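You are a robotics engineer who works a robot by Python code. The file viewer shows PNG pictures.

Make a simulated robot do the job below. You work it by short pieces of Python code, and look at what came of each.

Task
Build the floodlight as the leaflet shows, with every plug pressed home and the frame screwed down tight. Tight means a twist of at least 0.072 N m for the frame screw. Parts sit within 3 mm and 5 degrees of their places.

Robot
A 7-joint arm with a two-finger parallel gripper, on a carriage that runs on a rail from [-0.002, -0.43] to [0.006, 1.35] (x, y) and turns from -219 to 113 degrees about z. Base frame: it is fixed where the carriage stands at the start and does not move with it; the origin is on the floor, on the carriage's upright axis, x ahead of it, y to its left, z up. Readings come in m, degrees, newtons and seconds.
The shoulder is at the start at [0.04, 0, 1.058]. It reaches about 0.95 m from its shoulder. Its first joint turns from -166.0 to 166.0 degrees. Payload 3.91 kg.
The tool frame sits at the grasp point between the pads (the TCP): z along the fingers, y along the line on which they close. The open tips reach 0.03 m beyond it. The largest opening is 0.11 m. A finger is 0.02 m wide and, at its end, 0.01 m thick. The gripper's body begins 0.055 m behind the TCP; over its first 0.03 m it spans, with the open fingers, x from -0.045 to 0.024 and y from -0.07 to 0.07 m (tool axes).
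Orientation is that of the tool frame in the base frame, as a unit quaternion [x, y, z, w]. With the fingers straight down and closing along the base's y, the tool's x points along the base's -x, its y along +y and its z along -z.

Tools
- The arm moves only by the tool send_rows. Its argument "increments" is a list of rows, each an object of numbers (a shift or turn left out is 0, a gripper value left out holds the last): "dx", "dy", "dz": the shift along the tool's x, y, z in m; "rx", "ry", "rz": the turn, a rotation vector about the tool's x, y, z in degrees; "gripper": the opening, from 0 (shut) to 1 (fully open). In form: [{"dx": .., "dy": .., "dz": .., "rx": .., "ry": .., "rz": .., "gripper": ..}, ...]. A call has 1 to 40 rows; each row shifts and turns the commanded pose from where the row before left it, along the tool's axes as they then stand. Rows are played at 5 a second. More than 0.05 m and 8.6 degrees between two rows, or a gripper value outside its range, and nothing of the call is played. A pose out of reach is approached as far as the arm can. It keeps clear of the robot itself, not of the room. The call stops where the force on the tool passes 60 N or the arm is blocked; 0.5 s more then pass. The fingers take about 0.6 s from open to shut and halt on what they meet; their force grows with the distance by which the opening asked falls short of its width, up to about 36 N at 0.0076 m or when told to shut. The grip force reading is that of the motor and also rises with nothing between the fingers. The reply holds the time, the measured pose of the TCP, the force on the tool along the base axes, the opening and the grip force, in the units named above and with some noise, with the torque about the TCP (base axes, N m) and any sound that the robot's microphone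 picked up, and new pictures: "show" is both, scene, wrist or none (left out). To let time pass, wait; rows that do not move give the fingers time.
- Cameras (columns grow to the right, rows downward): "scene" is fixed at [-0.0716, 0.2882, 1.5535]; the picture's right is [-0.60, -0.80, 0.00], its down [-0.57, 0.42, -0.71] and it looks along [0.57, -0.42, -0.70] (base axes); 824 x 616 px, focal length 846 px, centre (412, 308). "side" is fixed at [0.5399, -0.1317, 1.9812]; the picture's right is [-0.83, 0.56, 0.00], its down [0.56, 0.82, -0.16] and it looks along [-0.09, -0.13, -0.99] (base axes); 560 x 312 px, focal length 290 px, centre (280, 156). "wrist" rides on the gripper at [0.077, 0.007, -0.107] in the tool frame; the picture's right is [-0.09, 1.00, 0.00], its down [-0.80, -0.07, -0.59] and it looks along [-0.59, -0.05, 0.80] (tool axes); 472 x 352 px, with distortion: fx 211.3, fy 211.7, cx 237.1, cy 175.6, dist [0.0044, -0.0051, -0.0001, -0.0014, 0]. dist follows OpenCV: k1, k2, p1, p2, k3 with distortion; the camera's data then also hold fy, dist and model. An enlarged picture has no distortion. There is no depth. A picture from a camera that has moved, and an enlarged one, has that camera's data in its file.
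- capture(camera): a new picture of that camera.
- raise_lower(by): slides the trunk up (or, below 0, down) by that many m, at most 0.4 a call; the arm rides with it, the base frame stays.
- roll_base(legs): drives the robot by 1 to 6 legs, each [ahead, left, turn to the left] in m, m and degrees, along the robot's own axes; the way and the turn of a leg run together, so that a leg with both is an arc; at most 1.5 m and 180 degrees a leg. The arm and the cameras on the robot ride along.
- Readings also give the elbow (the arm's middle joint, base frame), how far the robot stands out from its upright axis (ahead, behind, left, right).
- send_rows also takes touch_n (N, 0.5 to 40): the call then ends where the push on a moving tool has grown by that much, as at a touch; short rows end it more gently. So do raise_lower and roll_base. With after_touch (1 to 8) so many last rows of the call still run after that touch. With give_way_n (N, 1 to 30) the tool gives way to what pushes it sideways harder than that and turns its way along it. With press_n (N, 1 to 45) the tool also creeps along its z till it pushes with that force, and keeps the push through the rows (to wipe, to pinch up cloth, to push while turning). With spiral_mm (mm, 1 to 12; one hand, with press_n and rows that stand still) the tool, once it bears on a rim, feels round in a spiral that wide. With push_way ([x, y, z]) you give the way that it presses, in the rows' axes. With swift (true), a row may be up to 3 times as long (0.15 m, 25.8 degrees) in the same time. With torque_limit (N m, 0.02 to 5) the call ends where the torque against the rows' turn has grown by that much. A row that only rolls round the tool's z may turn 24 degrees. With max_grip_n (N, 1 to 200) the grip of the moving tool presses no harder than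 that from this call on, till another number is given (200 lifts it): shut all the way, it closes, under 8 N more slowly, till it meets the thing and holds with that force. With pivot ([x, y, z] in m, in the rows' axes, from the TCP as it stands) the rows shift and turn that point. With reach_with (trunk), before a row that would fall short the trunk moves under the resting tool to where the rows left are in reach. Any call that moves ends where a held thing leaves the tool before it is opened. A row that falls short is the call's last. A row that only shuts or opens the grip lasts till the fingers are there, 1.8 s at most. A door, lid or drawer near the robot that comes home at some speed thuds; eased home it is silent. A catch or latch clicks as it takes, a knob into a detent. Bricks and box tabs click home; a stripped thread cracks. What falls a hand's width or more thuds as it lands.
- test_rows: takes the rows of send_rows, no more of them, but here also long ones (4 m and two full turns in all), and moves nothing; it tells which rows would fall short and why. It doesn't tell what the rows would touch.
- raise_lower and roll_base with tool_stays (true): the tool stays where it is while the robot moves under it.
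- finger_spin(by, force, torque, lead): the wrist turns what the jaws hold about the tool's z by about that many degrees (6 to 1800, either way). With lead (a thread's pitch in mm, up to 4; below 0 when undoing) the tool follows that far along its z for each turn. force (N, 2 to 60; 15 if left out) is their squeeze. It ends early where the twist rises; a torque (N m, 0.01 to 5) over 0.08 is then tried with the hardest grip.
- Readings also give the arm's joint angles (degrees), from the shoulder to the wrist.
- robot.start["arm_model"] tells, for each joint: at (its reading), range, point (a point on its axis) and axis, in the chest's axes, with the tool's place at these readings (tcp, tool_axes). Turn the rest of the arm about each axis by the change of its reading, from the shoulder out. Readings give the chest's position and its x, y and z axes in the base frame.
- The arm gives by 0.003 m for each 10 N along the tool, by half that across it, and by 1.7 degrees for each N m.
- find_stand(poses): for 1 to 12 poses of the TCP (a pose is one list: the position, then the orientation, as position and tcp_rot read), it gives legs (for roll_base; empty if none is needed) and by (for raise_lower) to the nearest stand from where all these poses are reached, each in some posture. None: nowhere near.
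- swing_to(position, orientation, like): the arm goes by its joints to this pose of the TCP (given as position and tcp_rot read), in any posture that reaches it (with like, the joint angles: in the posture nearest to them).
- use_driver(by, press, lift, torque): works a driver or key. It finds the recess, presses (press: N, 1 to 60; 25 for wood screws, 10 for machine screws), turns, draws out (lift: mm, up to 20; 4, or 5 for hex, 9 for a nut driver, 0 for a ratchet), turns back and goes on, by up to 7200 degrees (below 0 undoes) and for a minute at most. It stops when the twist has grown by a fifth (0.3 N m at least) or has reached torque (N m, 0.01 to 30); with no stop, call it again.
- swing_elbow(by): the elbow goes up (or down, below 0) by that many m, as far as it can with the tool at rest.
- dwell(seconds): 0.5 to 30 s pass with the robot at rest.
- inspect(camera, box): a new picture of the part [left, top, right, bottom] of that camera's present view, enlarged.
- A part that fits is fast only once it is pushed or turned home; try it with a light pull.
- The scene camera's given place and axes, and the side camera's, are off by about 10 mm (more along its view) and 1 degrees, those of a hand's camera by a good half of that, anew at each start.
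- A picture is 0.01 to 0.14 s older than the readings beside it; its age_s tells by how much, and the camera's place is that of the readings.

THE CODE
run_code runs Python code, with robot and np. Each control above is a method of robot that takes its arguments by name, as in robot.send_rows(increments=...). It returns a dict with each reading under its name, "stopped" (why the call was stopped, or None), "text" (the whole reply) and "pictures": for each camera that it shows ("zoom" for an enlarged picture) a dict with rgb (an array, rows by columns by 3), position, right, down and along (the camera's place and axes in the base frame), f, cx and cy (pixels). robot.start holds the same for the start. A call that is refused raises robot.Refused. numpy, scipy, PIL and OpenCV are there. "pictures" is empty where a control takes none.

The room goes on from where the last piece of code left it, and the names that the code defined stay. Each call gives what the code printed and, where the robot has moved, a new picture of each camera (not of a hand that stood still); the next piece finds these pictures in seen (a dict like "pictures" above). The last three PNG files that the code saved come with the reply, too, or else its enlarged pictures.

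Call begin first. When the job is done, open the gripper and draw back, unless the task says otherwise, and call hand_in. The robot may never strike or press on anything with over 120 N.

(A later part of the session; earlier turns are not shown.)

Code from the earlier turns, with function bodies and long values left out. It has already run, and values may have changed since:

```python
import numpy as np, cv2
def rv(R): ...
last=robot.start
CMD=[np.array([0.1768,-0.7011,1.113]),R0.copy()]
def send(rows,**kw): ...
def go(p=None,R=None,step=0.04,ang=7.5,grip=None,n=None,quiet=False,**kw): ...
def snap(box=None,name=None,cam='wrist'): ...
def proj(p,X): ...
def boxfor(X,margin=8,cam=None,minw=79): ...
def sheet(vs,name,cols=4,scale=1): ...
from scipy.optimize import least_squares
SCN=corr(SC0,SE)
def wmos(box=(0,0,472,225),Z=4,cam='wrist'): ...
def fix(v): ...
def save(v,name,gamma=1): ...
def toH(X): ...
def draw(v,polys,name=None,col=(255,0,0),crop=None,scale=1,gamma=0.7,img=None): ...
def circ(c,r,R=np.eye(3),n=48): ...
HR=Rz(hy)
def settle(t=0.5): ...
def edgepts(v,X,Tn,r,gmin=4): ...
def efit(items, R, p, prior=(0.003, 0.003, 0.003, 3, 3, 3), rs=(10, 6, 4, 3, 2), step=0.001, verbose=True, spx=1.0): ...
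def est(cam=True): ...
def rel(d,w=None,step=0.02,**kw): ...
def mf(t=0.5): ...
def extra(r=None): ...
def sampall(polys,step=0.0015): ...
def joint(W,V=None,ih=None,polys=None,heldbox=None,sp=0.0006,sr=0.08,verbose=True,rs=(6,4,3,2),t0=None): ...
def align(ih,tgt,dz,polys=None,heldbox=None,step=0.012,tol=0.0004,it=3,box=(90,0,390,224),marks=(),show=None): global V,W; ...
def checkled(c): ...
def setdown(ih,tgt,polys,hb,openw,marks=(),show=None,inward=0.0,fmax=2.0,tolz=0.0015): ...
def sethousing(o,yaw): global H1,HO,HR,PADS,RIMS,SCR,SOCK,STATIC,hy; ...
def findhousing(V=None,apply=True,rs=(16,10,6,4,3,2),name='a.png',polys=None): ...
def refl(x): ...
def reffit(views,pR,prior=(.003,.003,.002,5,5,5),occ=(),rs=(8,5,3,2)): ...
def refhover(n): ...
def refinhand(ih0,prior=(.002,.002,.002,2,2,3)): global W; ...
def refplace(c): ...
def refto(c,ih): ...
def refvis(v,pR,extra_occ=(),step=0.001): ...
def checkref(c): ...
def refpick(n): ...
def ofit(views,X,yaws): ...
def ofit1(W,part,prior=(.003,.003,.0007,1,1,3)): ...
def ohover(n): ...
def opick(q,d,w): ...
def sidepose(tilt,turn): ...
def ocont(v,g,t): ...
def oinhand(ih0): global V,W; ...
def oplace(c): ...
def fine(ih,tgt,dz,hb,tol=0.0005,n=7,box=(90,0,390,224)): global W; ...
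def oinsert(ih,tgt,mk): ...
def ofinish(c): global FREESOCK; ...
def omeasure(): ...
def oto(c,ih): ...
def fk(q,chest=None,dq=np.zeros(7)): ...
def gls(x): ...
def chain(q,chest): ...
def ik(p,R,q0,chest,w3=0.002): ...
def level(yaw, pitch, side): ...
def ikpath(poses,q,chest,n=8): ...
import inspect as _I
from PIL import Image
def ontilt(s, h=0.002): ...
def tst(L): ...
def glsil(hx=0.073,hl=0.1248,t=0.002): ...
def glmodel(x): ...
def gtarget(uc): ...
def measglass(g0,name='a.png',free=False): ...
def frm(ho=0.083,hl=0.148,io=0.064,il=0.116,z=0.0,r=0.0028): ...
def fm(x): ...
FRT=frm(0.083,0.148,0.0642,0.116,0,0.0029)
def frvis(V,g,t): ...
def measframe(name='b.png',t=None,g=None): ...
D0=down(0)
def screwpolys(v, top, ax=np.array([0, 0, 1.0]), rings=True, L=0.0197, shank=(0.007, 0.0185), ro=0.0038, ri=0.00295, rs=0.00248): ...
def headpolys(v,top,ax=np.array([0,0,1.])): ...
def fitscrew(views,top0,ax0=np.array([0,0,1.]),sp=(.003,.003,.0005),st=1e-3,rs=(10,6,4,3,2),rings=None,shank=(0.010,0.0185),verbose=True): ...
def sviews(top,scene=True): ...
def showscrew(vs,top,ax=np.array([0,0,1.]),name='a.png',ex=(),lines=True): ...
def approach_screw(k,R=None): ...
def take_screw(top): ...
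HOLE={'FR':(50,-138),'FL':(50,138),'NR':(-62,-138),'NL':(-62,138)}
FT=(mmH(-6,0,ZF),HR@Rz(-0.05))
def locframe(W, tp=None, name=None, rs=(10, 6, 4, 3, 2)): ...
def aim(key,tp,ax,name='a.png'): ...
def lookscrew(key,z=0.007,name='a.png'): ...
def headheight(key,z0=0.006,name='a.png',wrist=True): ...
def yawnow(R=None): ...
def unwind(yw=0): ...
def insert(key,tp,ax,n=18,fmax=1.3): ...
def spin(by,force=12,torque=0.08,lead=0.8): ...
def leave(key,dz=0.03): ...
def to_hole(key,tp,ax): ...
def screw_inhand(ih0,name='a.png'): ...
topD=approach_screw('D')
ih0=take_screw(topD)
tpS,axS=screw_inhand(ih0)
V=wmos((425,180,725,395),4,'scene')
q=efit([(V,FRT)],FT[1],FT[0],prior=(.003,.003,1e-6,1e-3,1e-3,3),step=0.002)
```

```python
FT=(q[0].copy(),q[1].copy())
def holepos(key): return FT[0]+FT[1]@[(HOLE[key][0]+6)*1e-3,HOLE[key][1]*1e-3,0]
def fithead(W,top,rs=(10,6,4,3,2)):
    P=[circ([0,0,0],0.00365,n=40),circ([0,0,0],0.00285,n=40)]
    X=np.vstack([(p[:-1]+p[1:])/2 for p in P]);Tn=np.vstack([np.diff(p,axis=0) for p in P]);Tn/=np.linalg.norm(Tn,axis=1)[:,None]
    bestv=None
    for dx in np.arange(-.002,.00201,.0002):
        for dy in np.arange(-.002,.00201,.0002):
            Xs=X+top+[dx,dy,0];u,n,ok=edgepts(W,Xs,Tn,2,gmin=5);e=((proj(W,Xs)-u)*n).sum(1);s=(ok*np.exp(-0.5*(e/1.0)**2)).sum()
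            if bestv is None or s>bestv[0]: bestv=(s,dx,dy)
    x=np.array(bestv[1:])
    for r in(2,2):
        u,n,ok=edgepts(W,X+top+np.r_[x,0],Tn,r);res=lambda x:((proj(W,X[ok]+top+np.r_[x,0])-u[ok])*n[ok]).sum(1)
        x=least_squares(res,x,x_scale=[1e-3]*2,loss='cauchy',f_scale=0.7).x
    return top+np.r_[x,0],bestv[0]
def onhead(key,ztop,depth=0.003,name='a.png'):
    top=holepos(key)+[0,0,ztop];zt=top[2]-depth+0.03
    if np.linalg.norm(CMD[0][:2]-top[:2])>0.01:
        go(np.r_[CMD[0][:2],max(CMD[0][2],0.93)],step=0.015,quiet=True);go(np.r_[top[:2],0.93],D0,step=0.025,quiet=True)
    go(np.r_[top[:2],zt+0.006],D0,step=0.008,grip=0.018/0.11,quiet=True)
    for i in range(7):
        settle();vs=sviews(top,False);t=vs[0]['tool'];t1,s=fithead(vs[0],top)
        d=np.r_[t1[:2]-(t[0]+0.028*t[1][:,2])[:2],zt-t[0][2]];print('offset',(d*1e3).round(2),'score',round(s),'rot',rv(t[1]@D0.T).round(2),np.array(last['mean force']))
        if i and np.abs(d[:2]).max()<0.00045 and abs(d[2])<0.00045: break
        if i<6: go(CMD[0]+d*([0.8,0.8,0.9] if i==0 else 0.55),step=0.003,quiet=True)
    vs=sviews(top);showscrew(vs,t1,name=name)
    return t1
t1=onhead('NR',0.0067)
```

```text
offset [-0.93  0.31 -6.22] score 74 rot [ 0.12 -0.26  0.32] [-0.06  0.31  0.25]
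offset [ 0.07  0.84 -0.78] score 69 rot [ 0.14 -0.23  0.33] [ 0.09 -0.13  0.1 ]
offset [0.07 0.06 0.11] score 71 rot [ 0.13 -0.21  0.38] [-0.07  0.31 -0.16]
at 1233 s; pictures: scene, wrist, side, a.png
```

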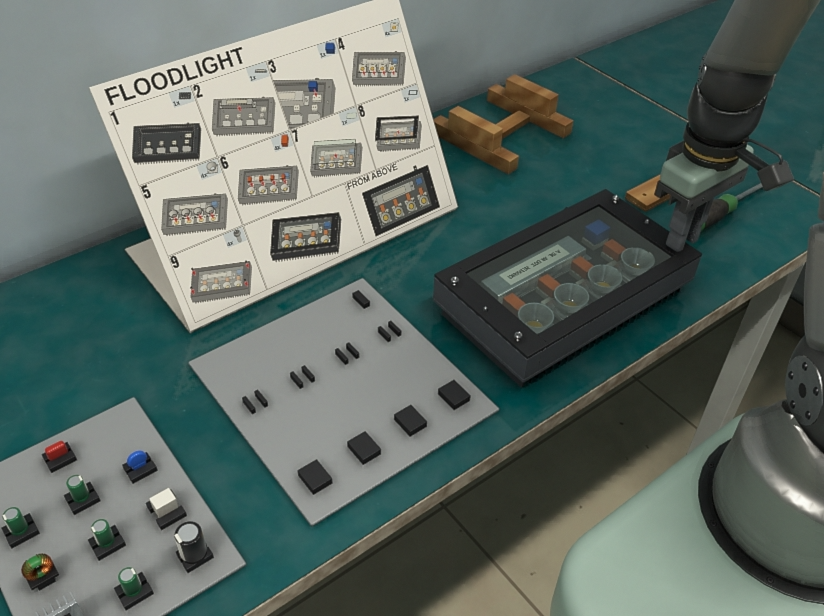

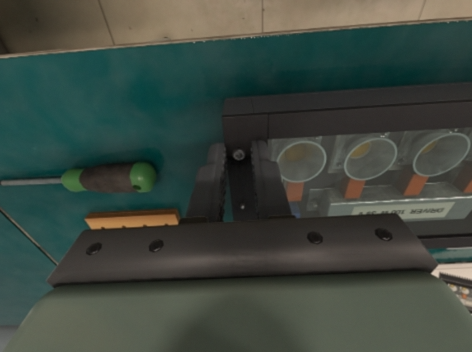

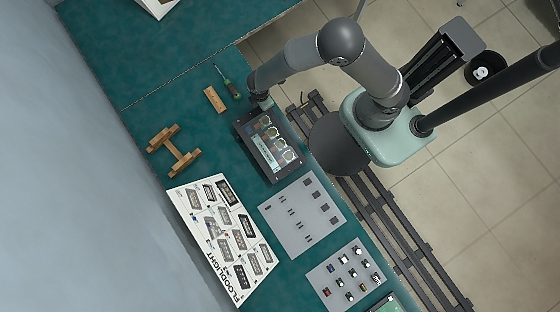

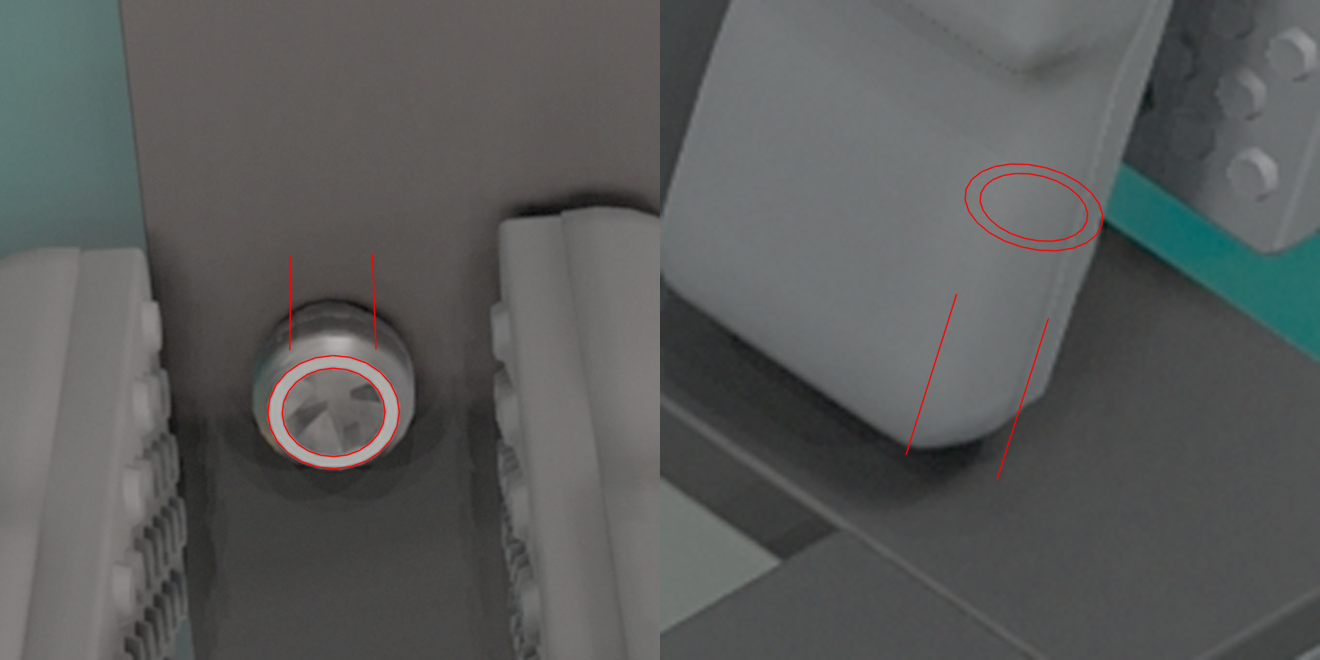

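```python
def headfit(key,name='a.png'):
    # height from the scene picture, with a free sideways shift
    h=holepos(key);X=np.array([h,h+[0,0,0.007]]);V=fix(snap(boxfor(X,8,SCN,138),cam='scene'))
    d=h-np.array(V['position']);s=np.cross(d,[0,0,1]);s/=np.linalg.norm(s)
    P=[circ([0,0,0],0.00365,n=48),circ([0,0,0],0.00285,n=48)];Xs=np.vstack([(p[:-1]+p[1:])/2 for p in P]);Tn=np.vstack([np.diff(p,axis=0) for p in P]);Tn/=np.linalg.norm(Tn,axis=1)[:,None]
    B=[]
    for z in np.arange(0.0025,0.0085,0.0001):
        for a in np.arange(-0.0012,0.00121,0.0002):
            Y=Xs+h+[0,0,z]+a*s;u,n,ok=edgepts(V,Y,Tn,2,gmin=6);e=((proj(V,Y)-u)*n).sum(1);B.append(((ok*np.exp(-0.5*(e/0.7)**2)).sum(),z,a))
    sc,z,a=max(B);print(key,'head top above frame mm',round(z*1e3,2),'side',round(a*1e3,2),'score',round(sc))
    c=h+[0,0,z]+a*s;u=proj(V,h+[0,0,.003])[0];cr=(u[0]-45,u[1]-45,u[0]+45,u[1]+45)
    ims=[draw(V,[circ(c,0.00365),circ(c,0.00285)],crop=cr,scale=5,gamma=0.5),draw(V,[],crop=cr,scale=5,gamma=0.5)]
    W=fix(snap(boxfor(X)));u=proj(W,h+[0,0,.004])[0];ims.append(draw(W,[],crop=(u[0]-56,u[1]-56,u[0]+57,u[1]+57),scale=4,gamma=0.5))
    im=np.hstack([cv2.resize(i,(450,450)) for i in ims])
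    if name: Image.fromarray(im).save(name)
    return z,im
r=spin(900,force=15)
leave('NR',0.04)
z,im=headfit('NR')
```

```text
time: 1277.4 | position: [0.369, -0.4878, 0.8986] | ft_force: [0.7, 0.1, -0.8] | mean force: [-0.46, 0.01, -0.02] | moment: [0.01, -0.01, -0.03] | grip_width: 0.0145 | finger_force: 0.0 | joint angles: [4.7, 39.7, -43.5, 121.1, 47.4, 38.2, 99.3] | fingers rolled: 900.0 | strokes: 6
t 1285.8 p [ 0.37   -0.4885  0.9404] rv [-0.11  0.    0.11] F [-0.4, -0.1, -0.5] M [-0.02, -0.01, 0.0] w 0.0145 gf 0.1 q [35.9, 26.0, -5.0, 120.8, 3.9, 33.3, -43.3] stop None {}
NR head top above frame mm 4.2 side -0.2 score 57
at 1286 s; pictures: scene, wrist, side, a.png
```

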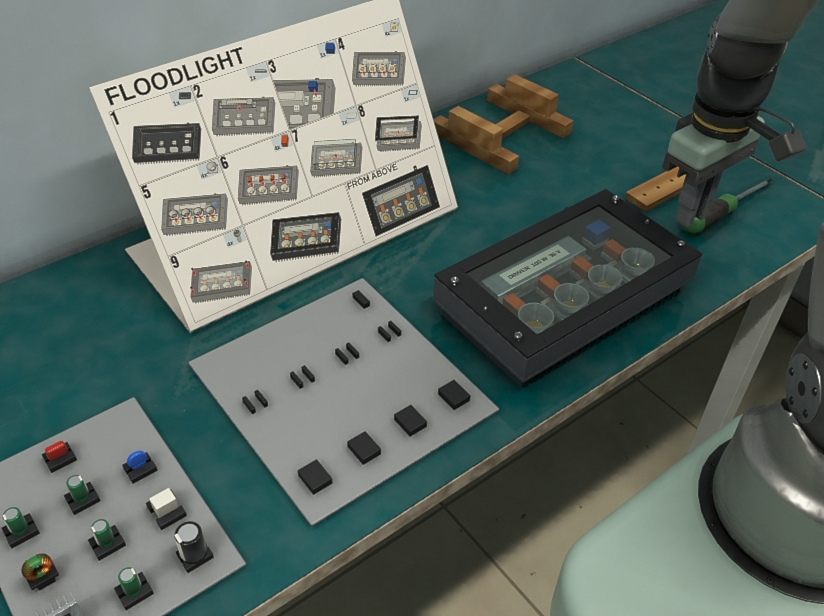

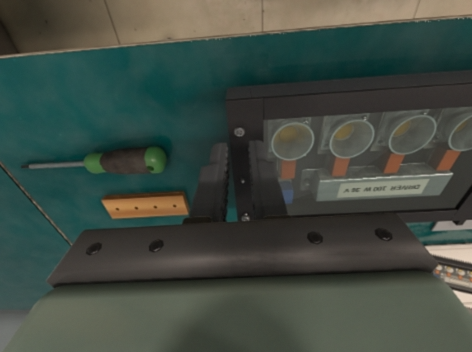

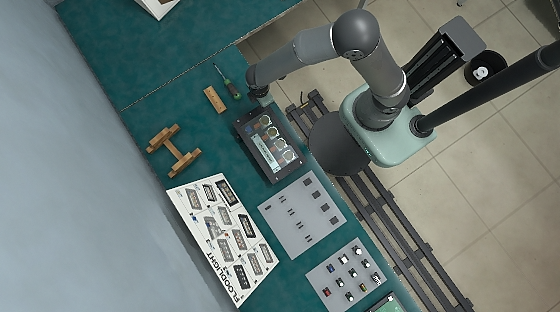

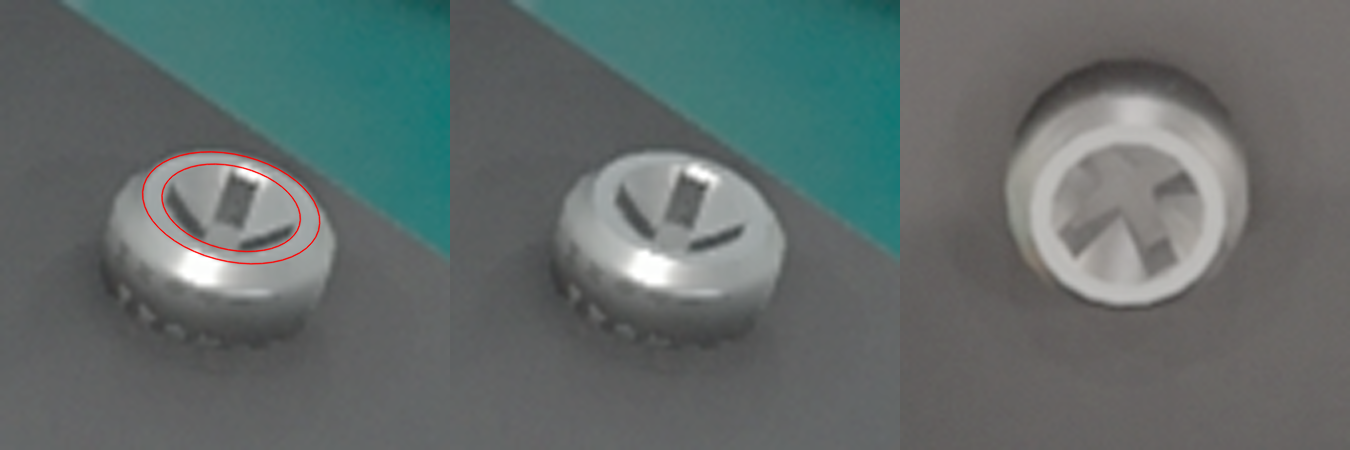

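```python
def refit():
    global FT
    V=wmos((425,180,725,395),4,'scene')
    q=efit([(V,FRT[:2])],FT[1],FT[0],prior=(.003,.003,1e-6,1e-3,1e-3,3),step=0.002);FT=(q[0].copy(),q[1].copy());print('frame at',(toH(q[0])*1e3).round(2),rv(q[1]@HR.T).round(2));return V
refit()
ZH={}
for k in('NR','FR','FL','NL'): ZH[k],_=headfit(k,None)
t1=onhead('FL',ZH['FL'],name='b.png')
r=spin(900,force=15)
leave('FL',0.04)
z,im=headfit('FL')
```

```text
efit n [(812, 814)] med px 0.68 shift [-0.08 -0.05 -0.  ] [ 0.    0.   -0.04]
frame at [ -5.93  -0.49 866.7 ] [ 0.    0.   -0.11]
NR head top above frame mm 4.3 side -0.4 score 57
FR head top above frame mm 6.2 side -0.2 score 46
FL head top above frame mm 6.5 side 0.2 score 64
Traceback (most recent call last):
  File "code156", line 8, in <module>
    for k in('NR','FR','FL','NL'): ZH[k],_=headfit(k,None)
                                           ~~~~~~~^^^^^^^^
  File "code155", line 14, in headfit
    W=fix(snap(boxfor(X)));u=proj(W,h+[0,0,.004])[0];ims.append(draw(W,[],crop=(u[0]-56,u[1]-56,u[0]+57,u[1]+57),scale=4,gamma=0.5))
                                                                ~~~~^^^^^^^^^^^^^^^^^^^^^^^^^^^^^^^^^^^^^^^^^^^^^^^^^^^^^^^^^^^^^^^
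  File "code21", line 28, in draw
    a=np.ascontiguousarray(cv2.resize(a,None,fx=scale,fy=scale,interpolation=cv2.INTER_CUBIC))
                           ~~~~~~~~~~^^^^^^^^^^^^^^^^^^^^^^^^^^^^^^^^^^^^^^^^^^^^^^^^^^^^^^^^
cv2.error: OpenCV(4.12.0) /io/opencv/modules/imgproc/src/resize.cpp:4208: error: (-215:Assertion failed) !ssize.empty() in function 'resize'
at 1286 s; pictures: 2720_zoom.png, 2721_zoom.png, 2722_zoom.png
```

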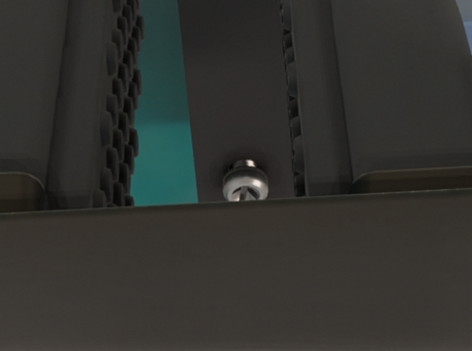

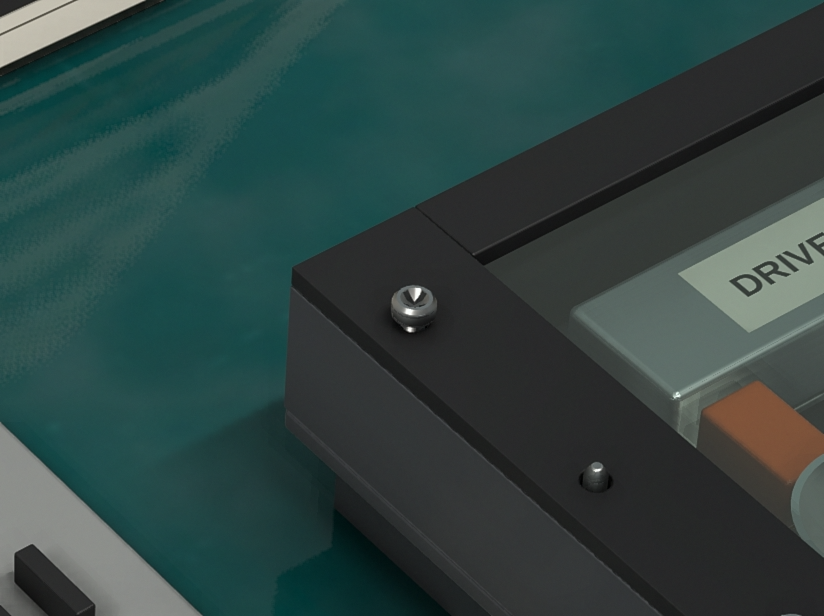

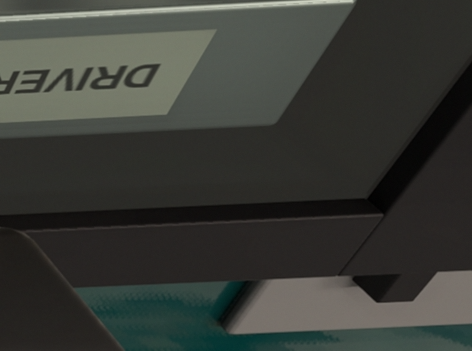

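```python
src=_I.getsource(headfit).replace("    W=fix(snap(boxfor(X)));u=","    if np.linalg.norm(CMD[0][:2]-h[:2])<0.03: W=fix(snap(boxfor(X)));u=")
exec(src)
for k in('FL','NL'): ZH[k],_=headfit(k,None)
t1=onhead('FL',ZH['FL'],name='b.png')
r=spin(900,force=15)
leave('FL',0.04)
ZH['FL'],im=headfit('FL')
```

```text
FL head top above frame mm 6.5 side 0.2 score 64
NL head top above frame mm 6.6 side 0.2 score 74
offset [-1.6   1.04 -5.75] score 73 rot [-0.1  -0.03 -0.1 ] [-0.27  0.26  0.29]
offset [ 0.05 -0.15 -0.1 ] score 73 rot [-0.12 -0.05 -0.16] [ 0.35 -0.06 -0.27]
time: 1336.6 | position: [0.4861, -0.2132, 0.8993] | ft_force: [-0.5, 0.8, 0.2] | mean force: [-0.15, -0.23, -0.08] | moment: [-0.03, 0.03, -0.02] | grip_width: 0.0152 | finger_force: 0.2 | joint angles: [-35.6, 41.9, -44.5, 117.7, 46.4, 40.1, 142.1] | fingers rolled: 900.0 | strokes: 6
t 1345.3 p [ 0.4845 -0.2129  0.9391] rv [-0.23  0.    0.34] F [-0.6, 0.3, -0.1] M [0.02, 0.02, -0.03] w 0.0152 gf 0.1 q [-3.6, 27.7, -4.6, 117.7, 3.6, 34.8, -3.3] stop None {}
FL head top above frame mm 4.4 side 0.2 score 63
at 1345 s; pictures: scene, wrist, side, b.png, a.png
```

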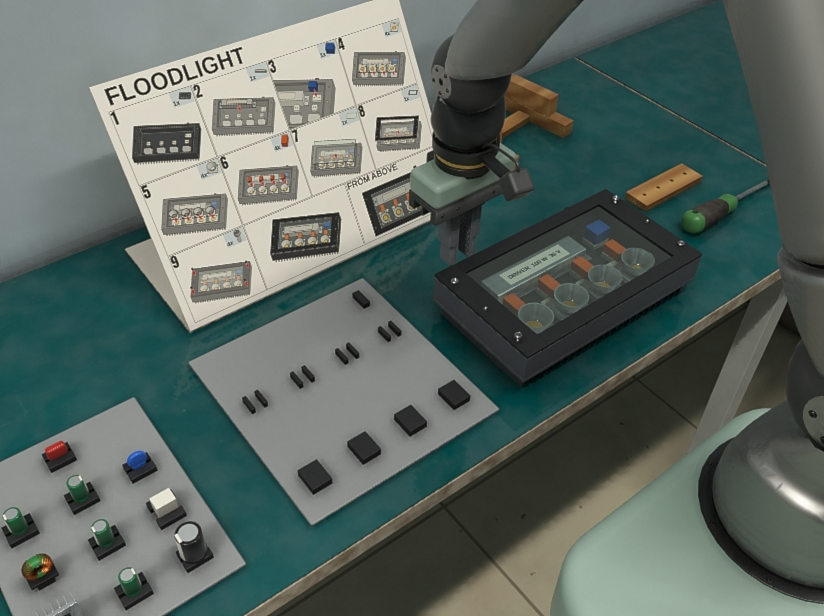

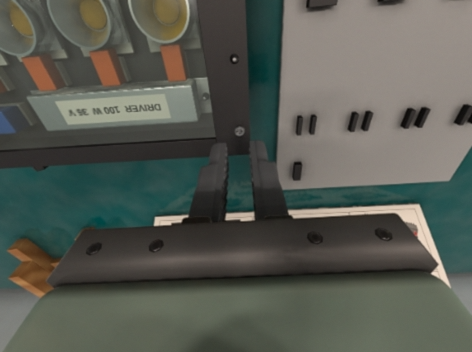

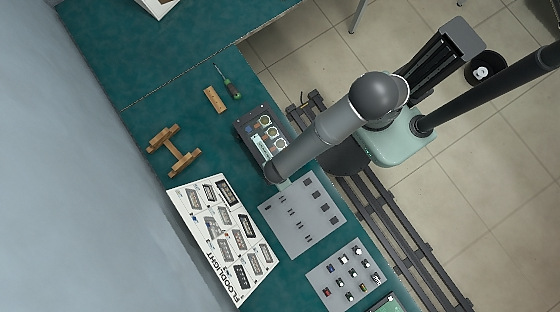

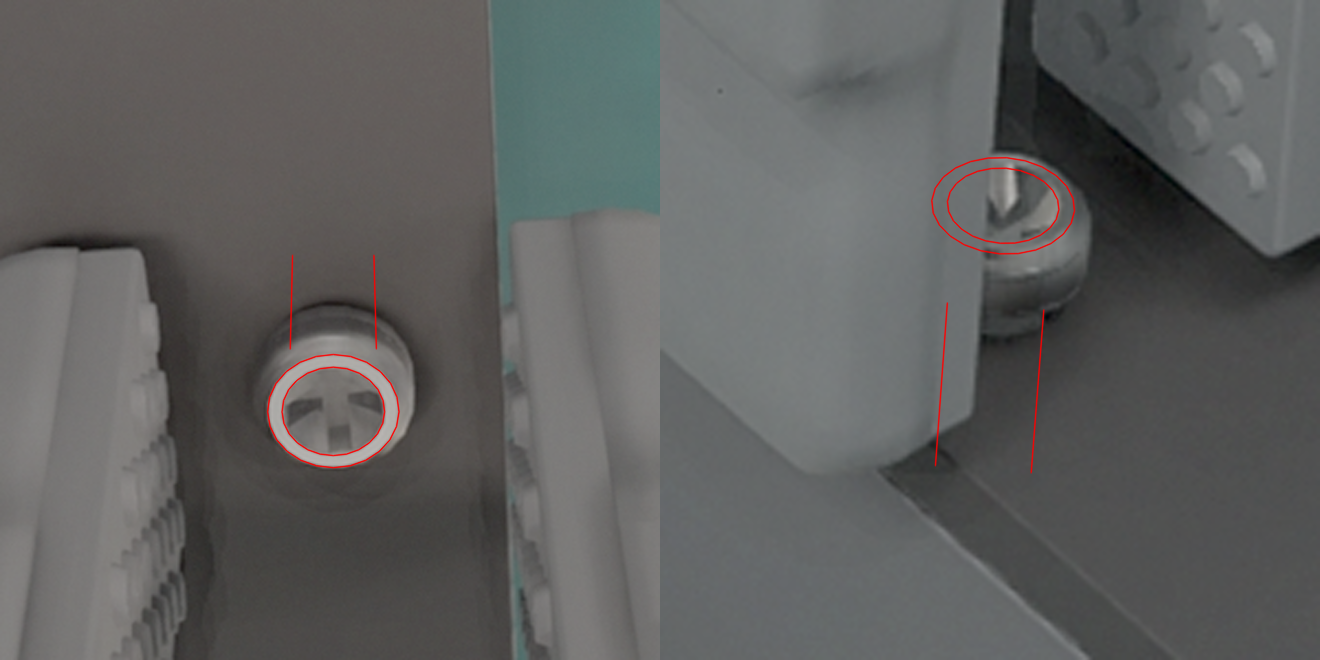

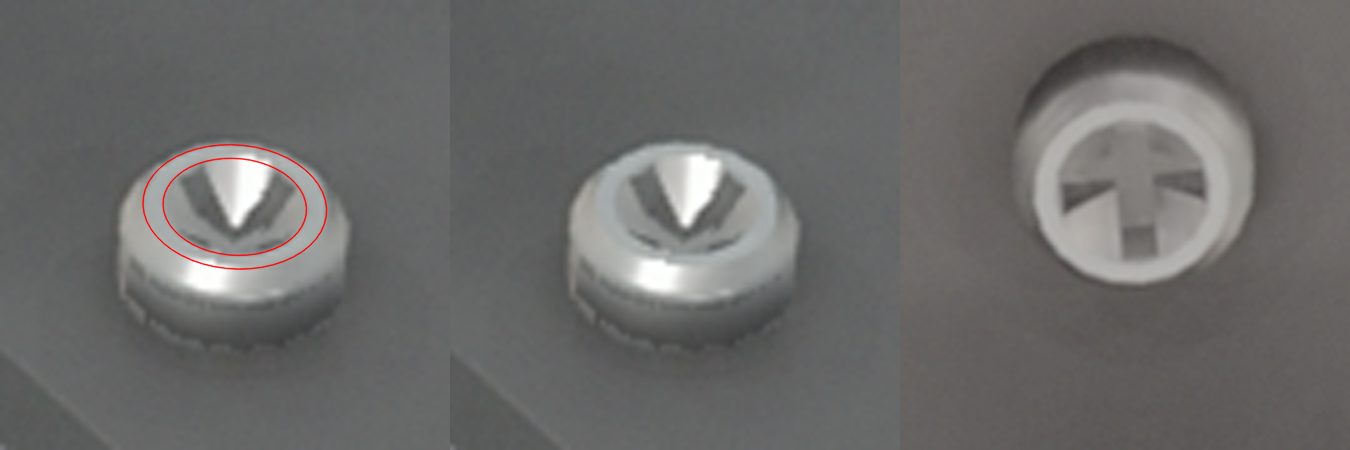

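```python
ims=[]
for k,by in(('NL',900),('FR',810)):
    t1=onhead(k,ZH[k],name='b.png')
    r=spin(by,force=15)
    leave(k,0.04)
    ZH[k],im=headfit(k,None);ims.append(im)
Image.fromarray(np.vstack(ims)).save('a.png')
V=refit()
```

```text
offset [ 0.3   1.31 -5.81] score 75 rot [-0.08 -0.18  0.09] [ 0.04 -0.1  -0.01]
offset [ 0.38  0.13 -0.87] score 69 rot [-0.1  -0.17  0.16] [-0.08 -0.03  0.22]
offset [ 0.23  0.12 -0.87] score 73 rot [-0.1  -0.17  0.16] [0.5  0.36 0.1 ]
offset [ 0.24  0.1  -0.87] score 72 rot [-0.1  -0.17  0.16] [ 0.21 -0.21 -0.25]
offset [-0.48 -0.71  0.26] score 70 rot [-0.07 -0.14  0.15] [-0.42  0.11  0.25]
offset [-0.45 -0.7   0.26] score 75 rot [-0.07 -0.14  0.15] [-0.22 -0.33 -0.06]
offset [-0.49 -0.7   0.26] score 71 rot [-0.07 -0.14  0.15] [-0.22 -0.3   0.13]
time: 1398.7 | position: [0.3729, -0.2115, 0.8986] | ft_force: [-0.2, 0.2, 0.4] | mean force: [0.15, -0.09, -0.21] | moment: [-0.03, -0.02, -0.03] | grip_width: 0.0148 | finger_force: 0.0 | joint angles: [-40.4, 31.4, -45.4, 138.3, 51.4, 28.4, 132.3] | fingers rolled: 900.0 | strokes: 6
t 1406.8 p [ 0.3729 -0.2117  0.9387] rv [ 0.23 -0.11  0.34] F [0.9, -1.1, -0.2] M [-0.01, -0.01, -0.02] w 0.0148 gf 0.1 q [-8.7, 16.7, -9.6, 138.1, 7.0, 25.4, -6.7] stop None {}
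NL head top above frame mm 4.6 side 0.4 score 71
offset [-1.79  0.36 -6.24] score 70 rot [ 0.29 -0.22  0.05] [ 0.2  -0.08  0.24]
offset [-0.83  0.29 -1.31] score 66 rot [ 0.35 -0.18  0.01] [ 0.14 -0.38 -0.06]
offset [ 0.27 -0.34 -0.84] score 72 rot [ 0.3  -0.22  0.05] [ 0.08 -0.16 -0.01]
offset [ 0.29 -0.31 -0.84] score 70 rot [ 0.3  -0.22  0.05] [-0.42  0.06 -0.08]
offset [-0.61  0.13  1.15] score 63 rot [ 0.28 -0.16  0.1 ] [-0.06 -0.08  0.08]
offset [-0.61  0.14  1.15] score 64 rot [ 0.28 -0.16  0.1 ] [-0.01  0.07  0.09]
offset [-0.72  0.16  0.34] score 76 rot [ 0.32 -0.18  0.06] [-0.17 -0.67 -0.24]
time: 1460.8 | position: [0.4811, -0.4894, 0.8987] | ft_force: [0.5, 0.1, 0.9] | mean force: [0.08, 0.16, -0.12] | moment: [0.01, -0.03, -0.02] | grip_width: 0.0141 | finger_force: 0.1 | joint angles: [15.1, 42.2, -22.6, 102.5, 23.3, 40.1, 40.4] | fingers rolled: 810.0 | strokes: 6
t 1466.3 p [ 0.4829 -0.4875  0.9384] rv [0.11 0.   0.  ] F [-1.3, 0.1, 0.3] M [0.01, 0.03, -0.01] w 0.0141 gf 0.0 q [30.6, 35.7, -2.1, 102.2, 2.0, 42.2, -33.3] stop None {}
FR head top above frame mm 4.4 side -0.4 score 42
efit n [(813, 814)] med px 0.69 shift [-0.06 -0.04 -0.  ] [0.   0.   0.01]
frame at [ -5.99  -0.52 866.7 ] [ 0.   0.  -0.1]
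at 1466 s; pictures: scene, wrist, side, b.png, a.png
```

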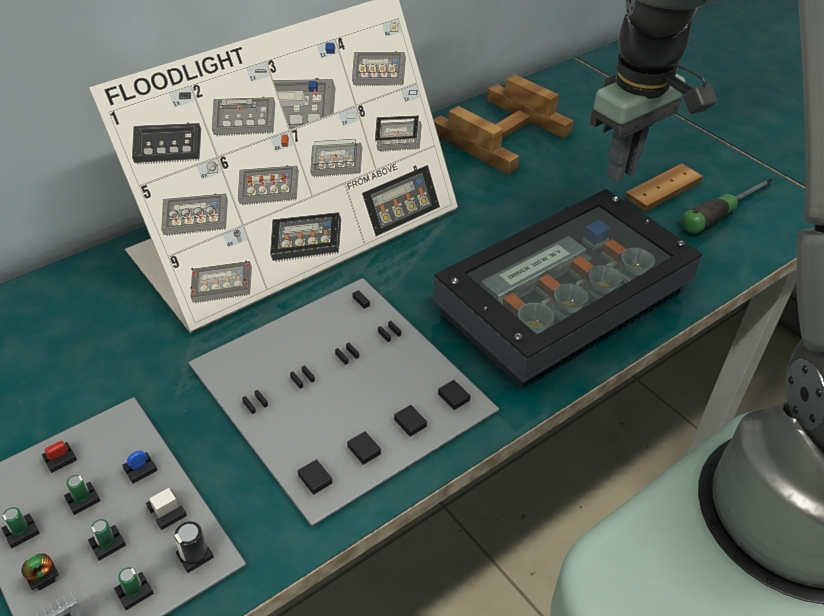

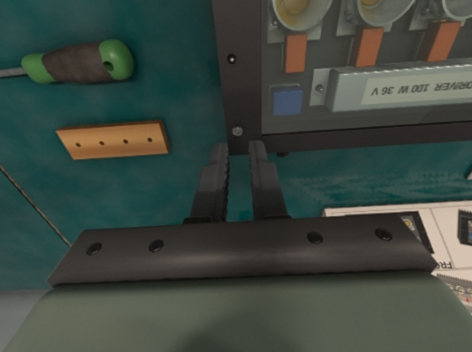

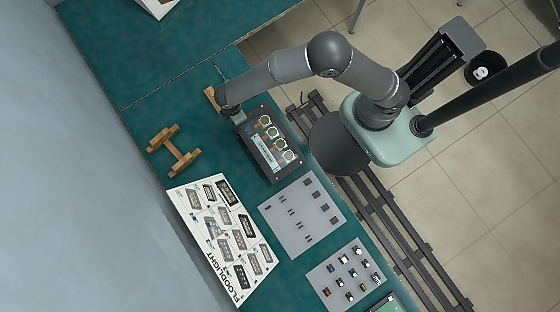

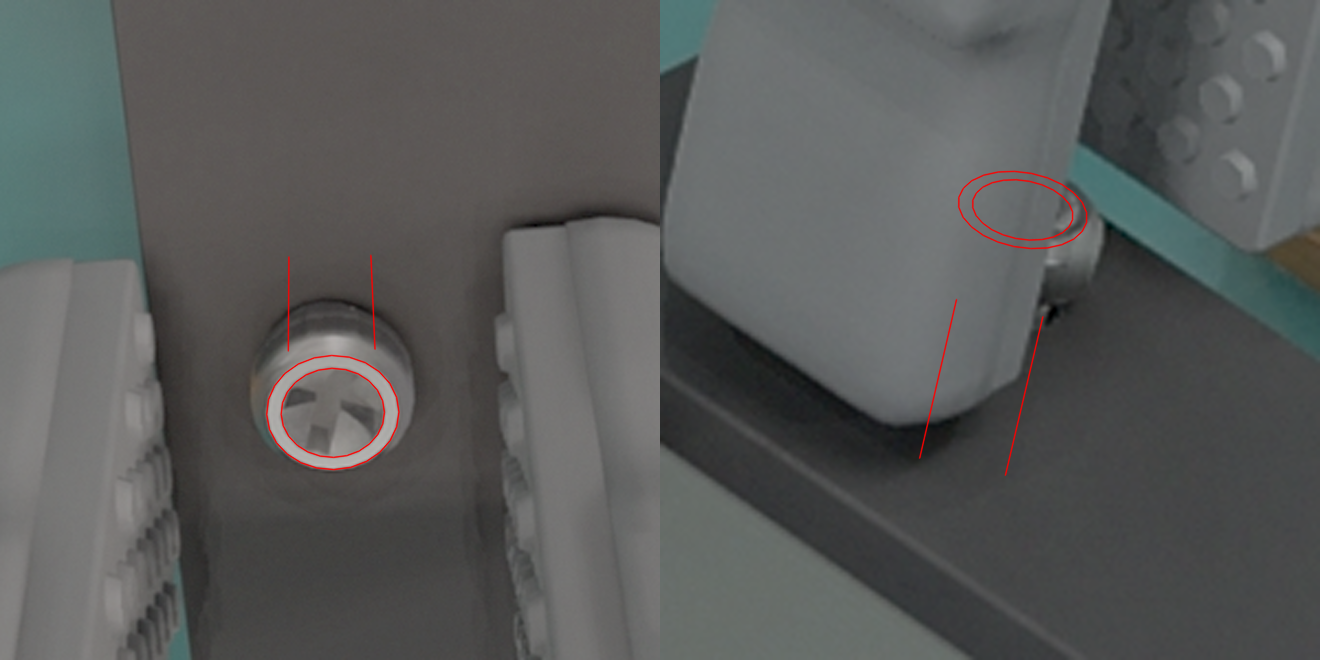

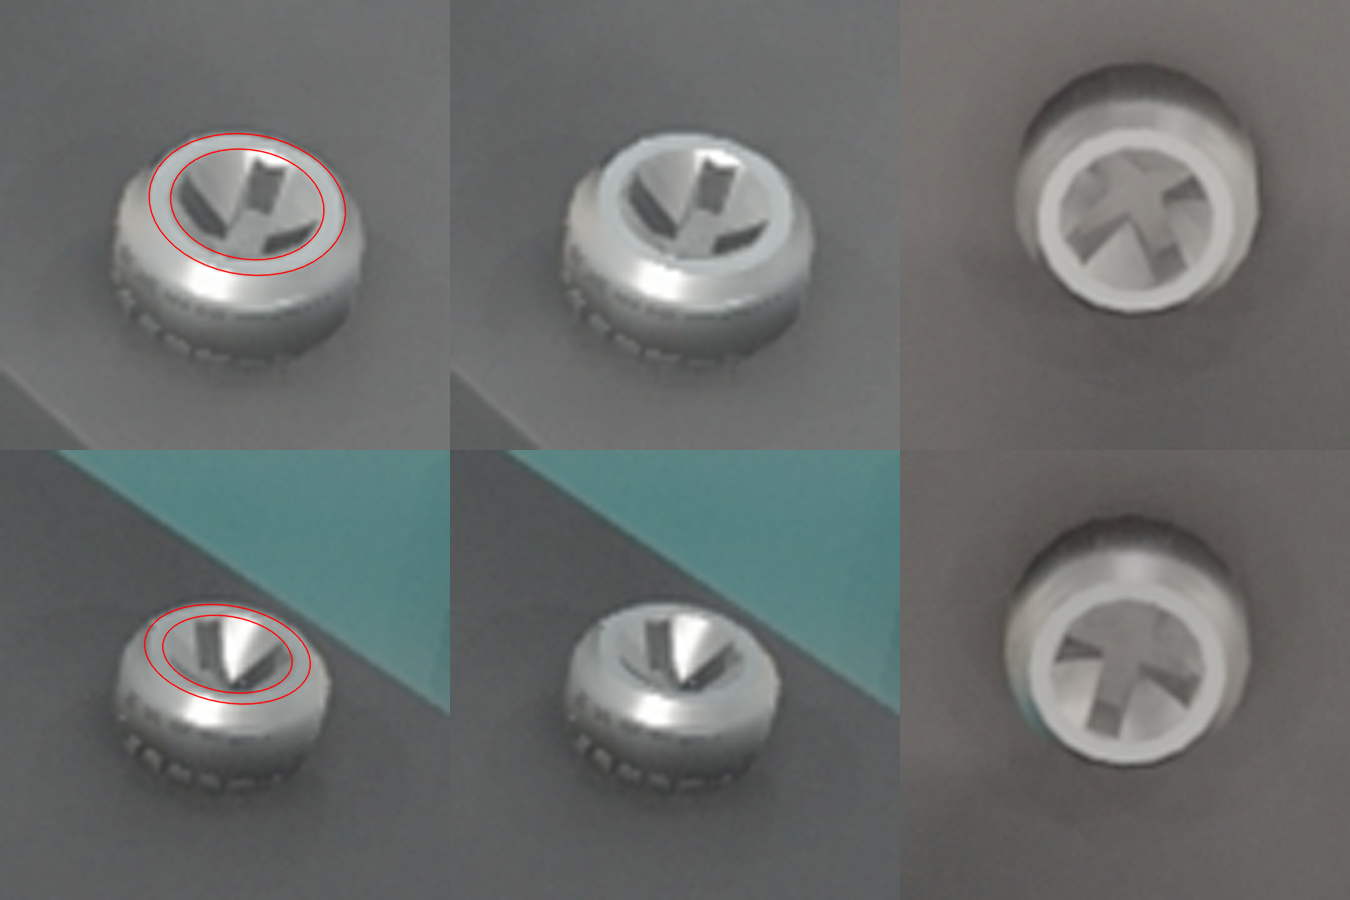

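```python
t1=onhead('FR',ZH['FR'],depth=0.0031,name='b.png')
r=spin(540,force=15,torque=0.12)
print(r['text'])
leave('FR',0.04)
ZH['FR'],im=headfit('FR')
```

```text
offset [-0.39 -0.37 -5.56] score 76 rot [ 0.19  0.07 -0.  ] [0.14 0.17 0.01]
offset [-0.67 -0.28 -0.44] score 76 rot [ 0.23  0.07 -0.05] [ 0.2   0.13 -0.32]
offset [0.08 0.5  0.39] score 68 rot [ 0.2   0.04 -0.09] [-0.16 -0.06 -0.54]
offset [-0.35 -0.31  0.02] score 70 rot [ 0.21  0.05 -0.08] [ 0.03  0.02 -0.02]
time: 1515.6 | position: [0.4839, -0.4889, 0.8998] | ft_force: [-0.1, 0.2, 0.7] | mean force: [0.09, -0.02, 0.01] | moment: [0.0, 0.03, 0.0] | grip_width: 0.0146 | finger_force: 0.0 | joint angles: [2.3, 47.7, -41.2, 103.0, 43.8, 46.0, 114.6] | fingers rolled: 540.0 | strokes: 7
time: 1515.6
position: [0.4839, -0.4889, 0.8998]
tcp_rot: [1.0, -0.002, 0.007, -0.003]
ft_force: [-0.1, 0.2, 0.7]
mean force: [0.09, -0.02, 0.01]
moment: [0.0, 0.03, 0.0]
grip_width: 0.0146
finger_force: 0.0
joint angles: [2.3, 47.7, -41.2, 103.0, 43.8, 46.0, 114.6]
elbow: [0.3417, -0.2466, 1.3359]
trunk travel left (down, up): [-0.544, 0.046]
robot x, y, heading: [-0.0002, -0.2139, 0.5]
stands out: [0.583, 0.209, 1.775, 0.427]
chest position: [-0.001, -0.2131, 1.0983]
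chest axes: [[1.0, 0.0077, 0.0], [-0.0077, 1.0, 0.0], [0.0, 0.0, 1.0]]
fingers rolled: 540.0
strokes: 7
t 1523.8 p [ 0.484  -0.4879  0.9389] rv [-0.11  0.34  0.23] F [0.3, -0.3, -0.6] M [0.0, 0.01, -0.03] w 0.0146 gf 0.0 q [30.7, 35.8, -1.8, 101.9, 1.2, 42.5, -32.9] stop None {}
FR head top above frame mm 3.8 side -0.2 score 46
at 1524 s; pictures: scene, wrist, side, b.png, a.png
```

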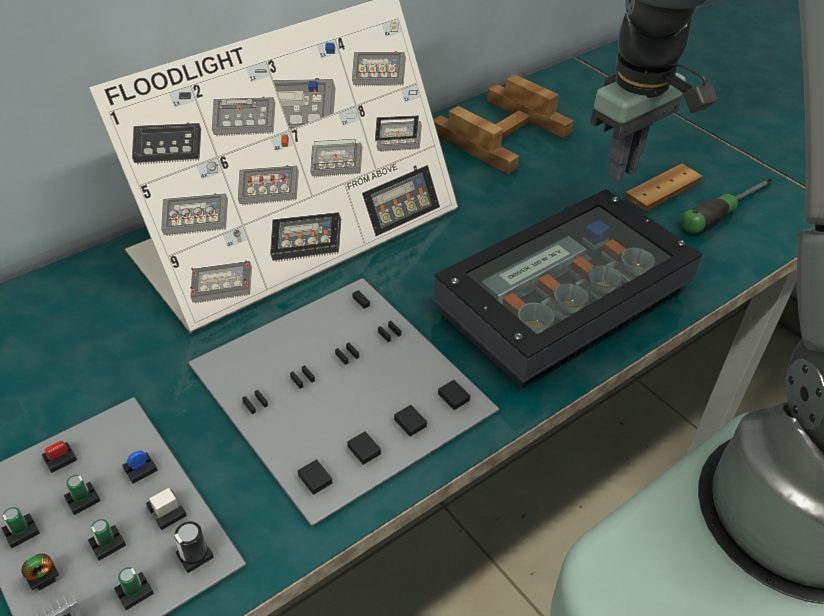

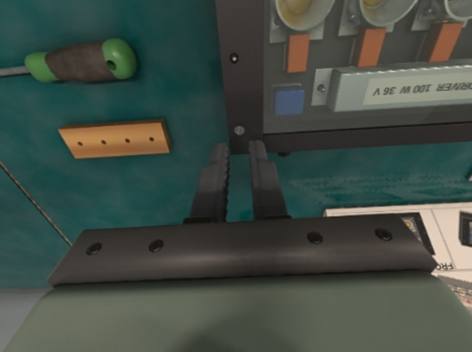

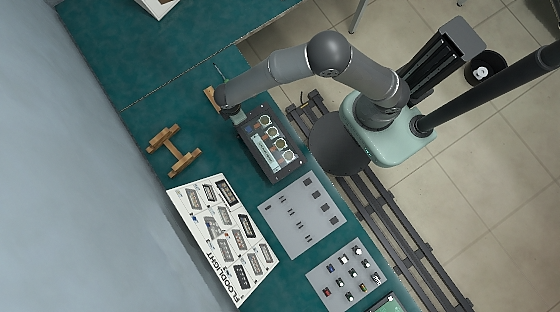

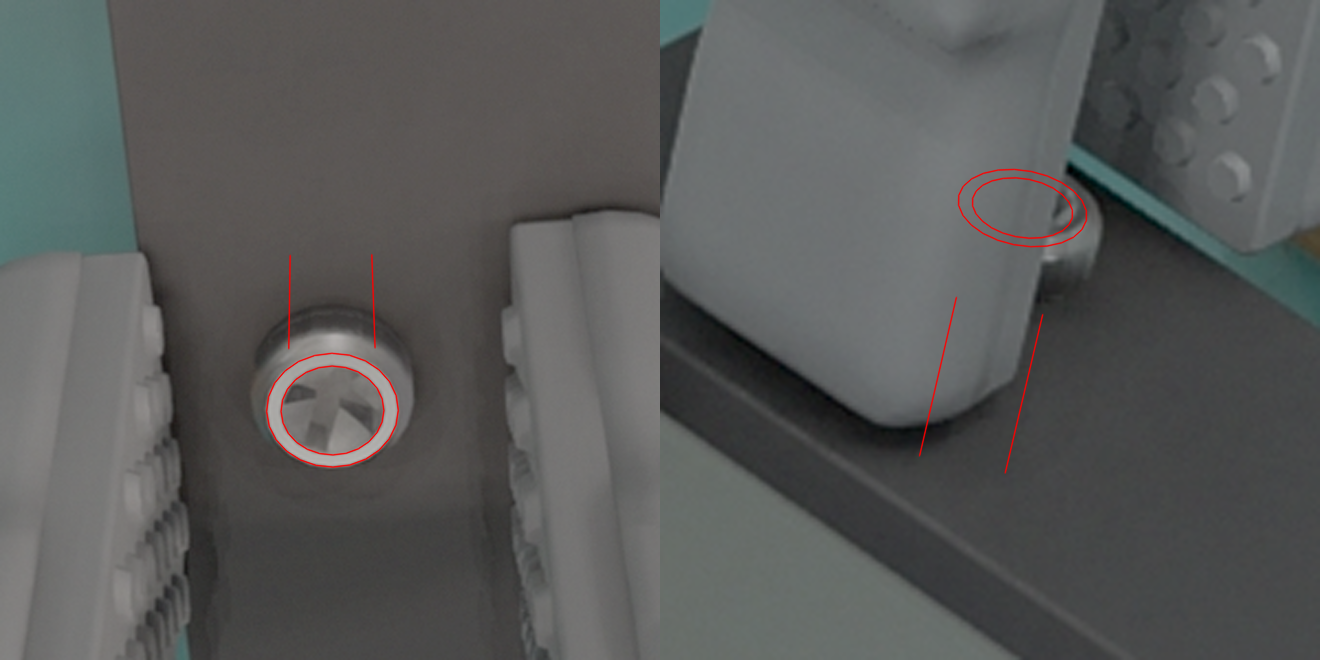

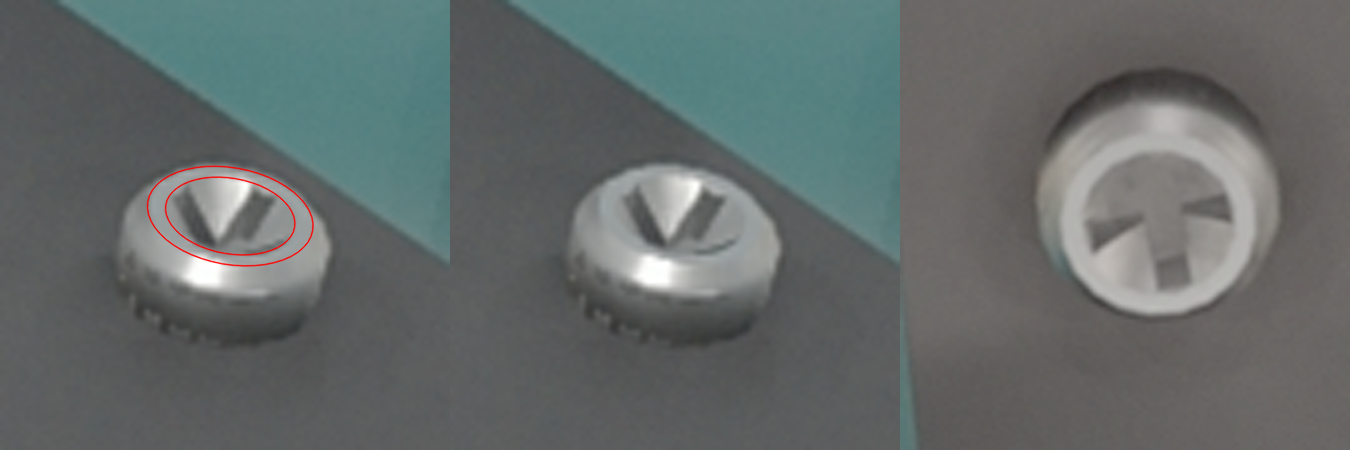

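```python
def mM(n=6):
    M=[];Fs=[]
    for i in range(n):
        settle();M.append(last['moment']);Fs.append(last['mean force'])
    return np.mean(M,0),np.mean(Fs,0)
HB=(199,125,278,184)
t1=onhead('FR',ZH['FR'],depth=0.0033,name='b.png')
M0,F0=mM(8);print('free',M0.round(3),F0.round(2))
r=send([dict(gripper=0.0)],max_grip_n=200);print(r['grip_width'],r['finger_force'])
M,Fm=mM(6);print('gripped',M.round(3),Fm.round(2),last['grip_width'],last['finger_force'],est(False)[0])
ims=[snap(HB)]
for i in range(5):
    r=send([dict(rz=3.0)]);x=extra();M,Fm=mM(5);t=est(False)
    print(i,'yaw',round(yawnow(t[1]),1),'z',round(t[0][2]*1e3,1),'M',M.round(3),'F',Fm.round(2),last['grip_width'],last['finger_force'],x)
    ims.append(snap(HB))
    if r['stopped'] or abs(M[2])>0.13: break
sheet([(255*(v['rgb']/255.)**0.5).astype(np.uint8) for v in ims],'a.png',3)
```

```text
offset [-0.07  0.11 -5.03] score 64 rot [-0.15  0.31 -0.33] [ 0.04 -0.34  0.15]
offset [ 0.11  0.15 -1.11] score 71 rot [-0.09  0.29 -0.28] [ 0.18 -0.27  0.24]
offset [0.   0.17 0.05] score 70 rot [-0.09  0.27 -0.28] [-0.05  0.06  0.  ]
free [-0.001  0.011  0.012] [ 0.06 -0.12 -0.02]
0.0077 36.3
gripped [-0.002  0.015  0.017] [-0.06  0.07  0.67] 0.0076 36.0 [ 0.4826 -0.488   0.897 ]
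0 yaw -2.7 z 897.1 M [ 0.    -0.018  0.004] F [ 0.01 -0.13  0.14] 0.0076 35.3 []
1 yaw -5.8 z 897.2 M [-0.002  0.002  0.006] F [-0.06  0.08  0.22] 0.0073 35.7 []
2 yaw -8.8 z 897.3 M [ 0.076 -0.036 -0.018] F [1.54 2.09 0.1 ] 0.0073 36.6 []
3 yaw -11.9 z 897.5 M [ 0.004  0.02  -0.01 ] F [-0.33  0.38  0.01] 0.0072 36.2 []
4 yaw -14.7 z 897.7 M [-0.036  0.006  0.01 ] F [ 0.02 -0.07  0.22] 0.0073 35.7 []
at 1551 s; pictures: scene, wrist, side, b.png, a.png
```

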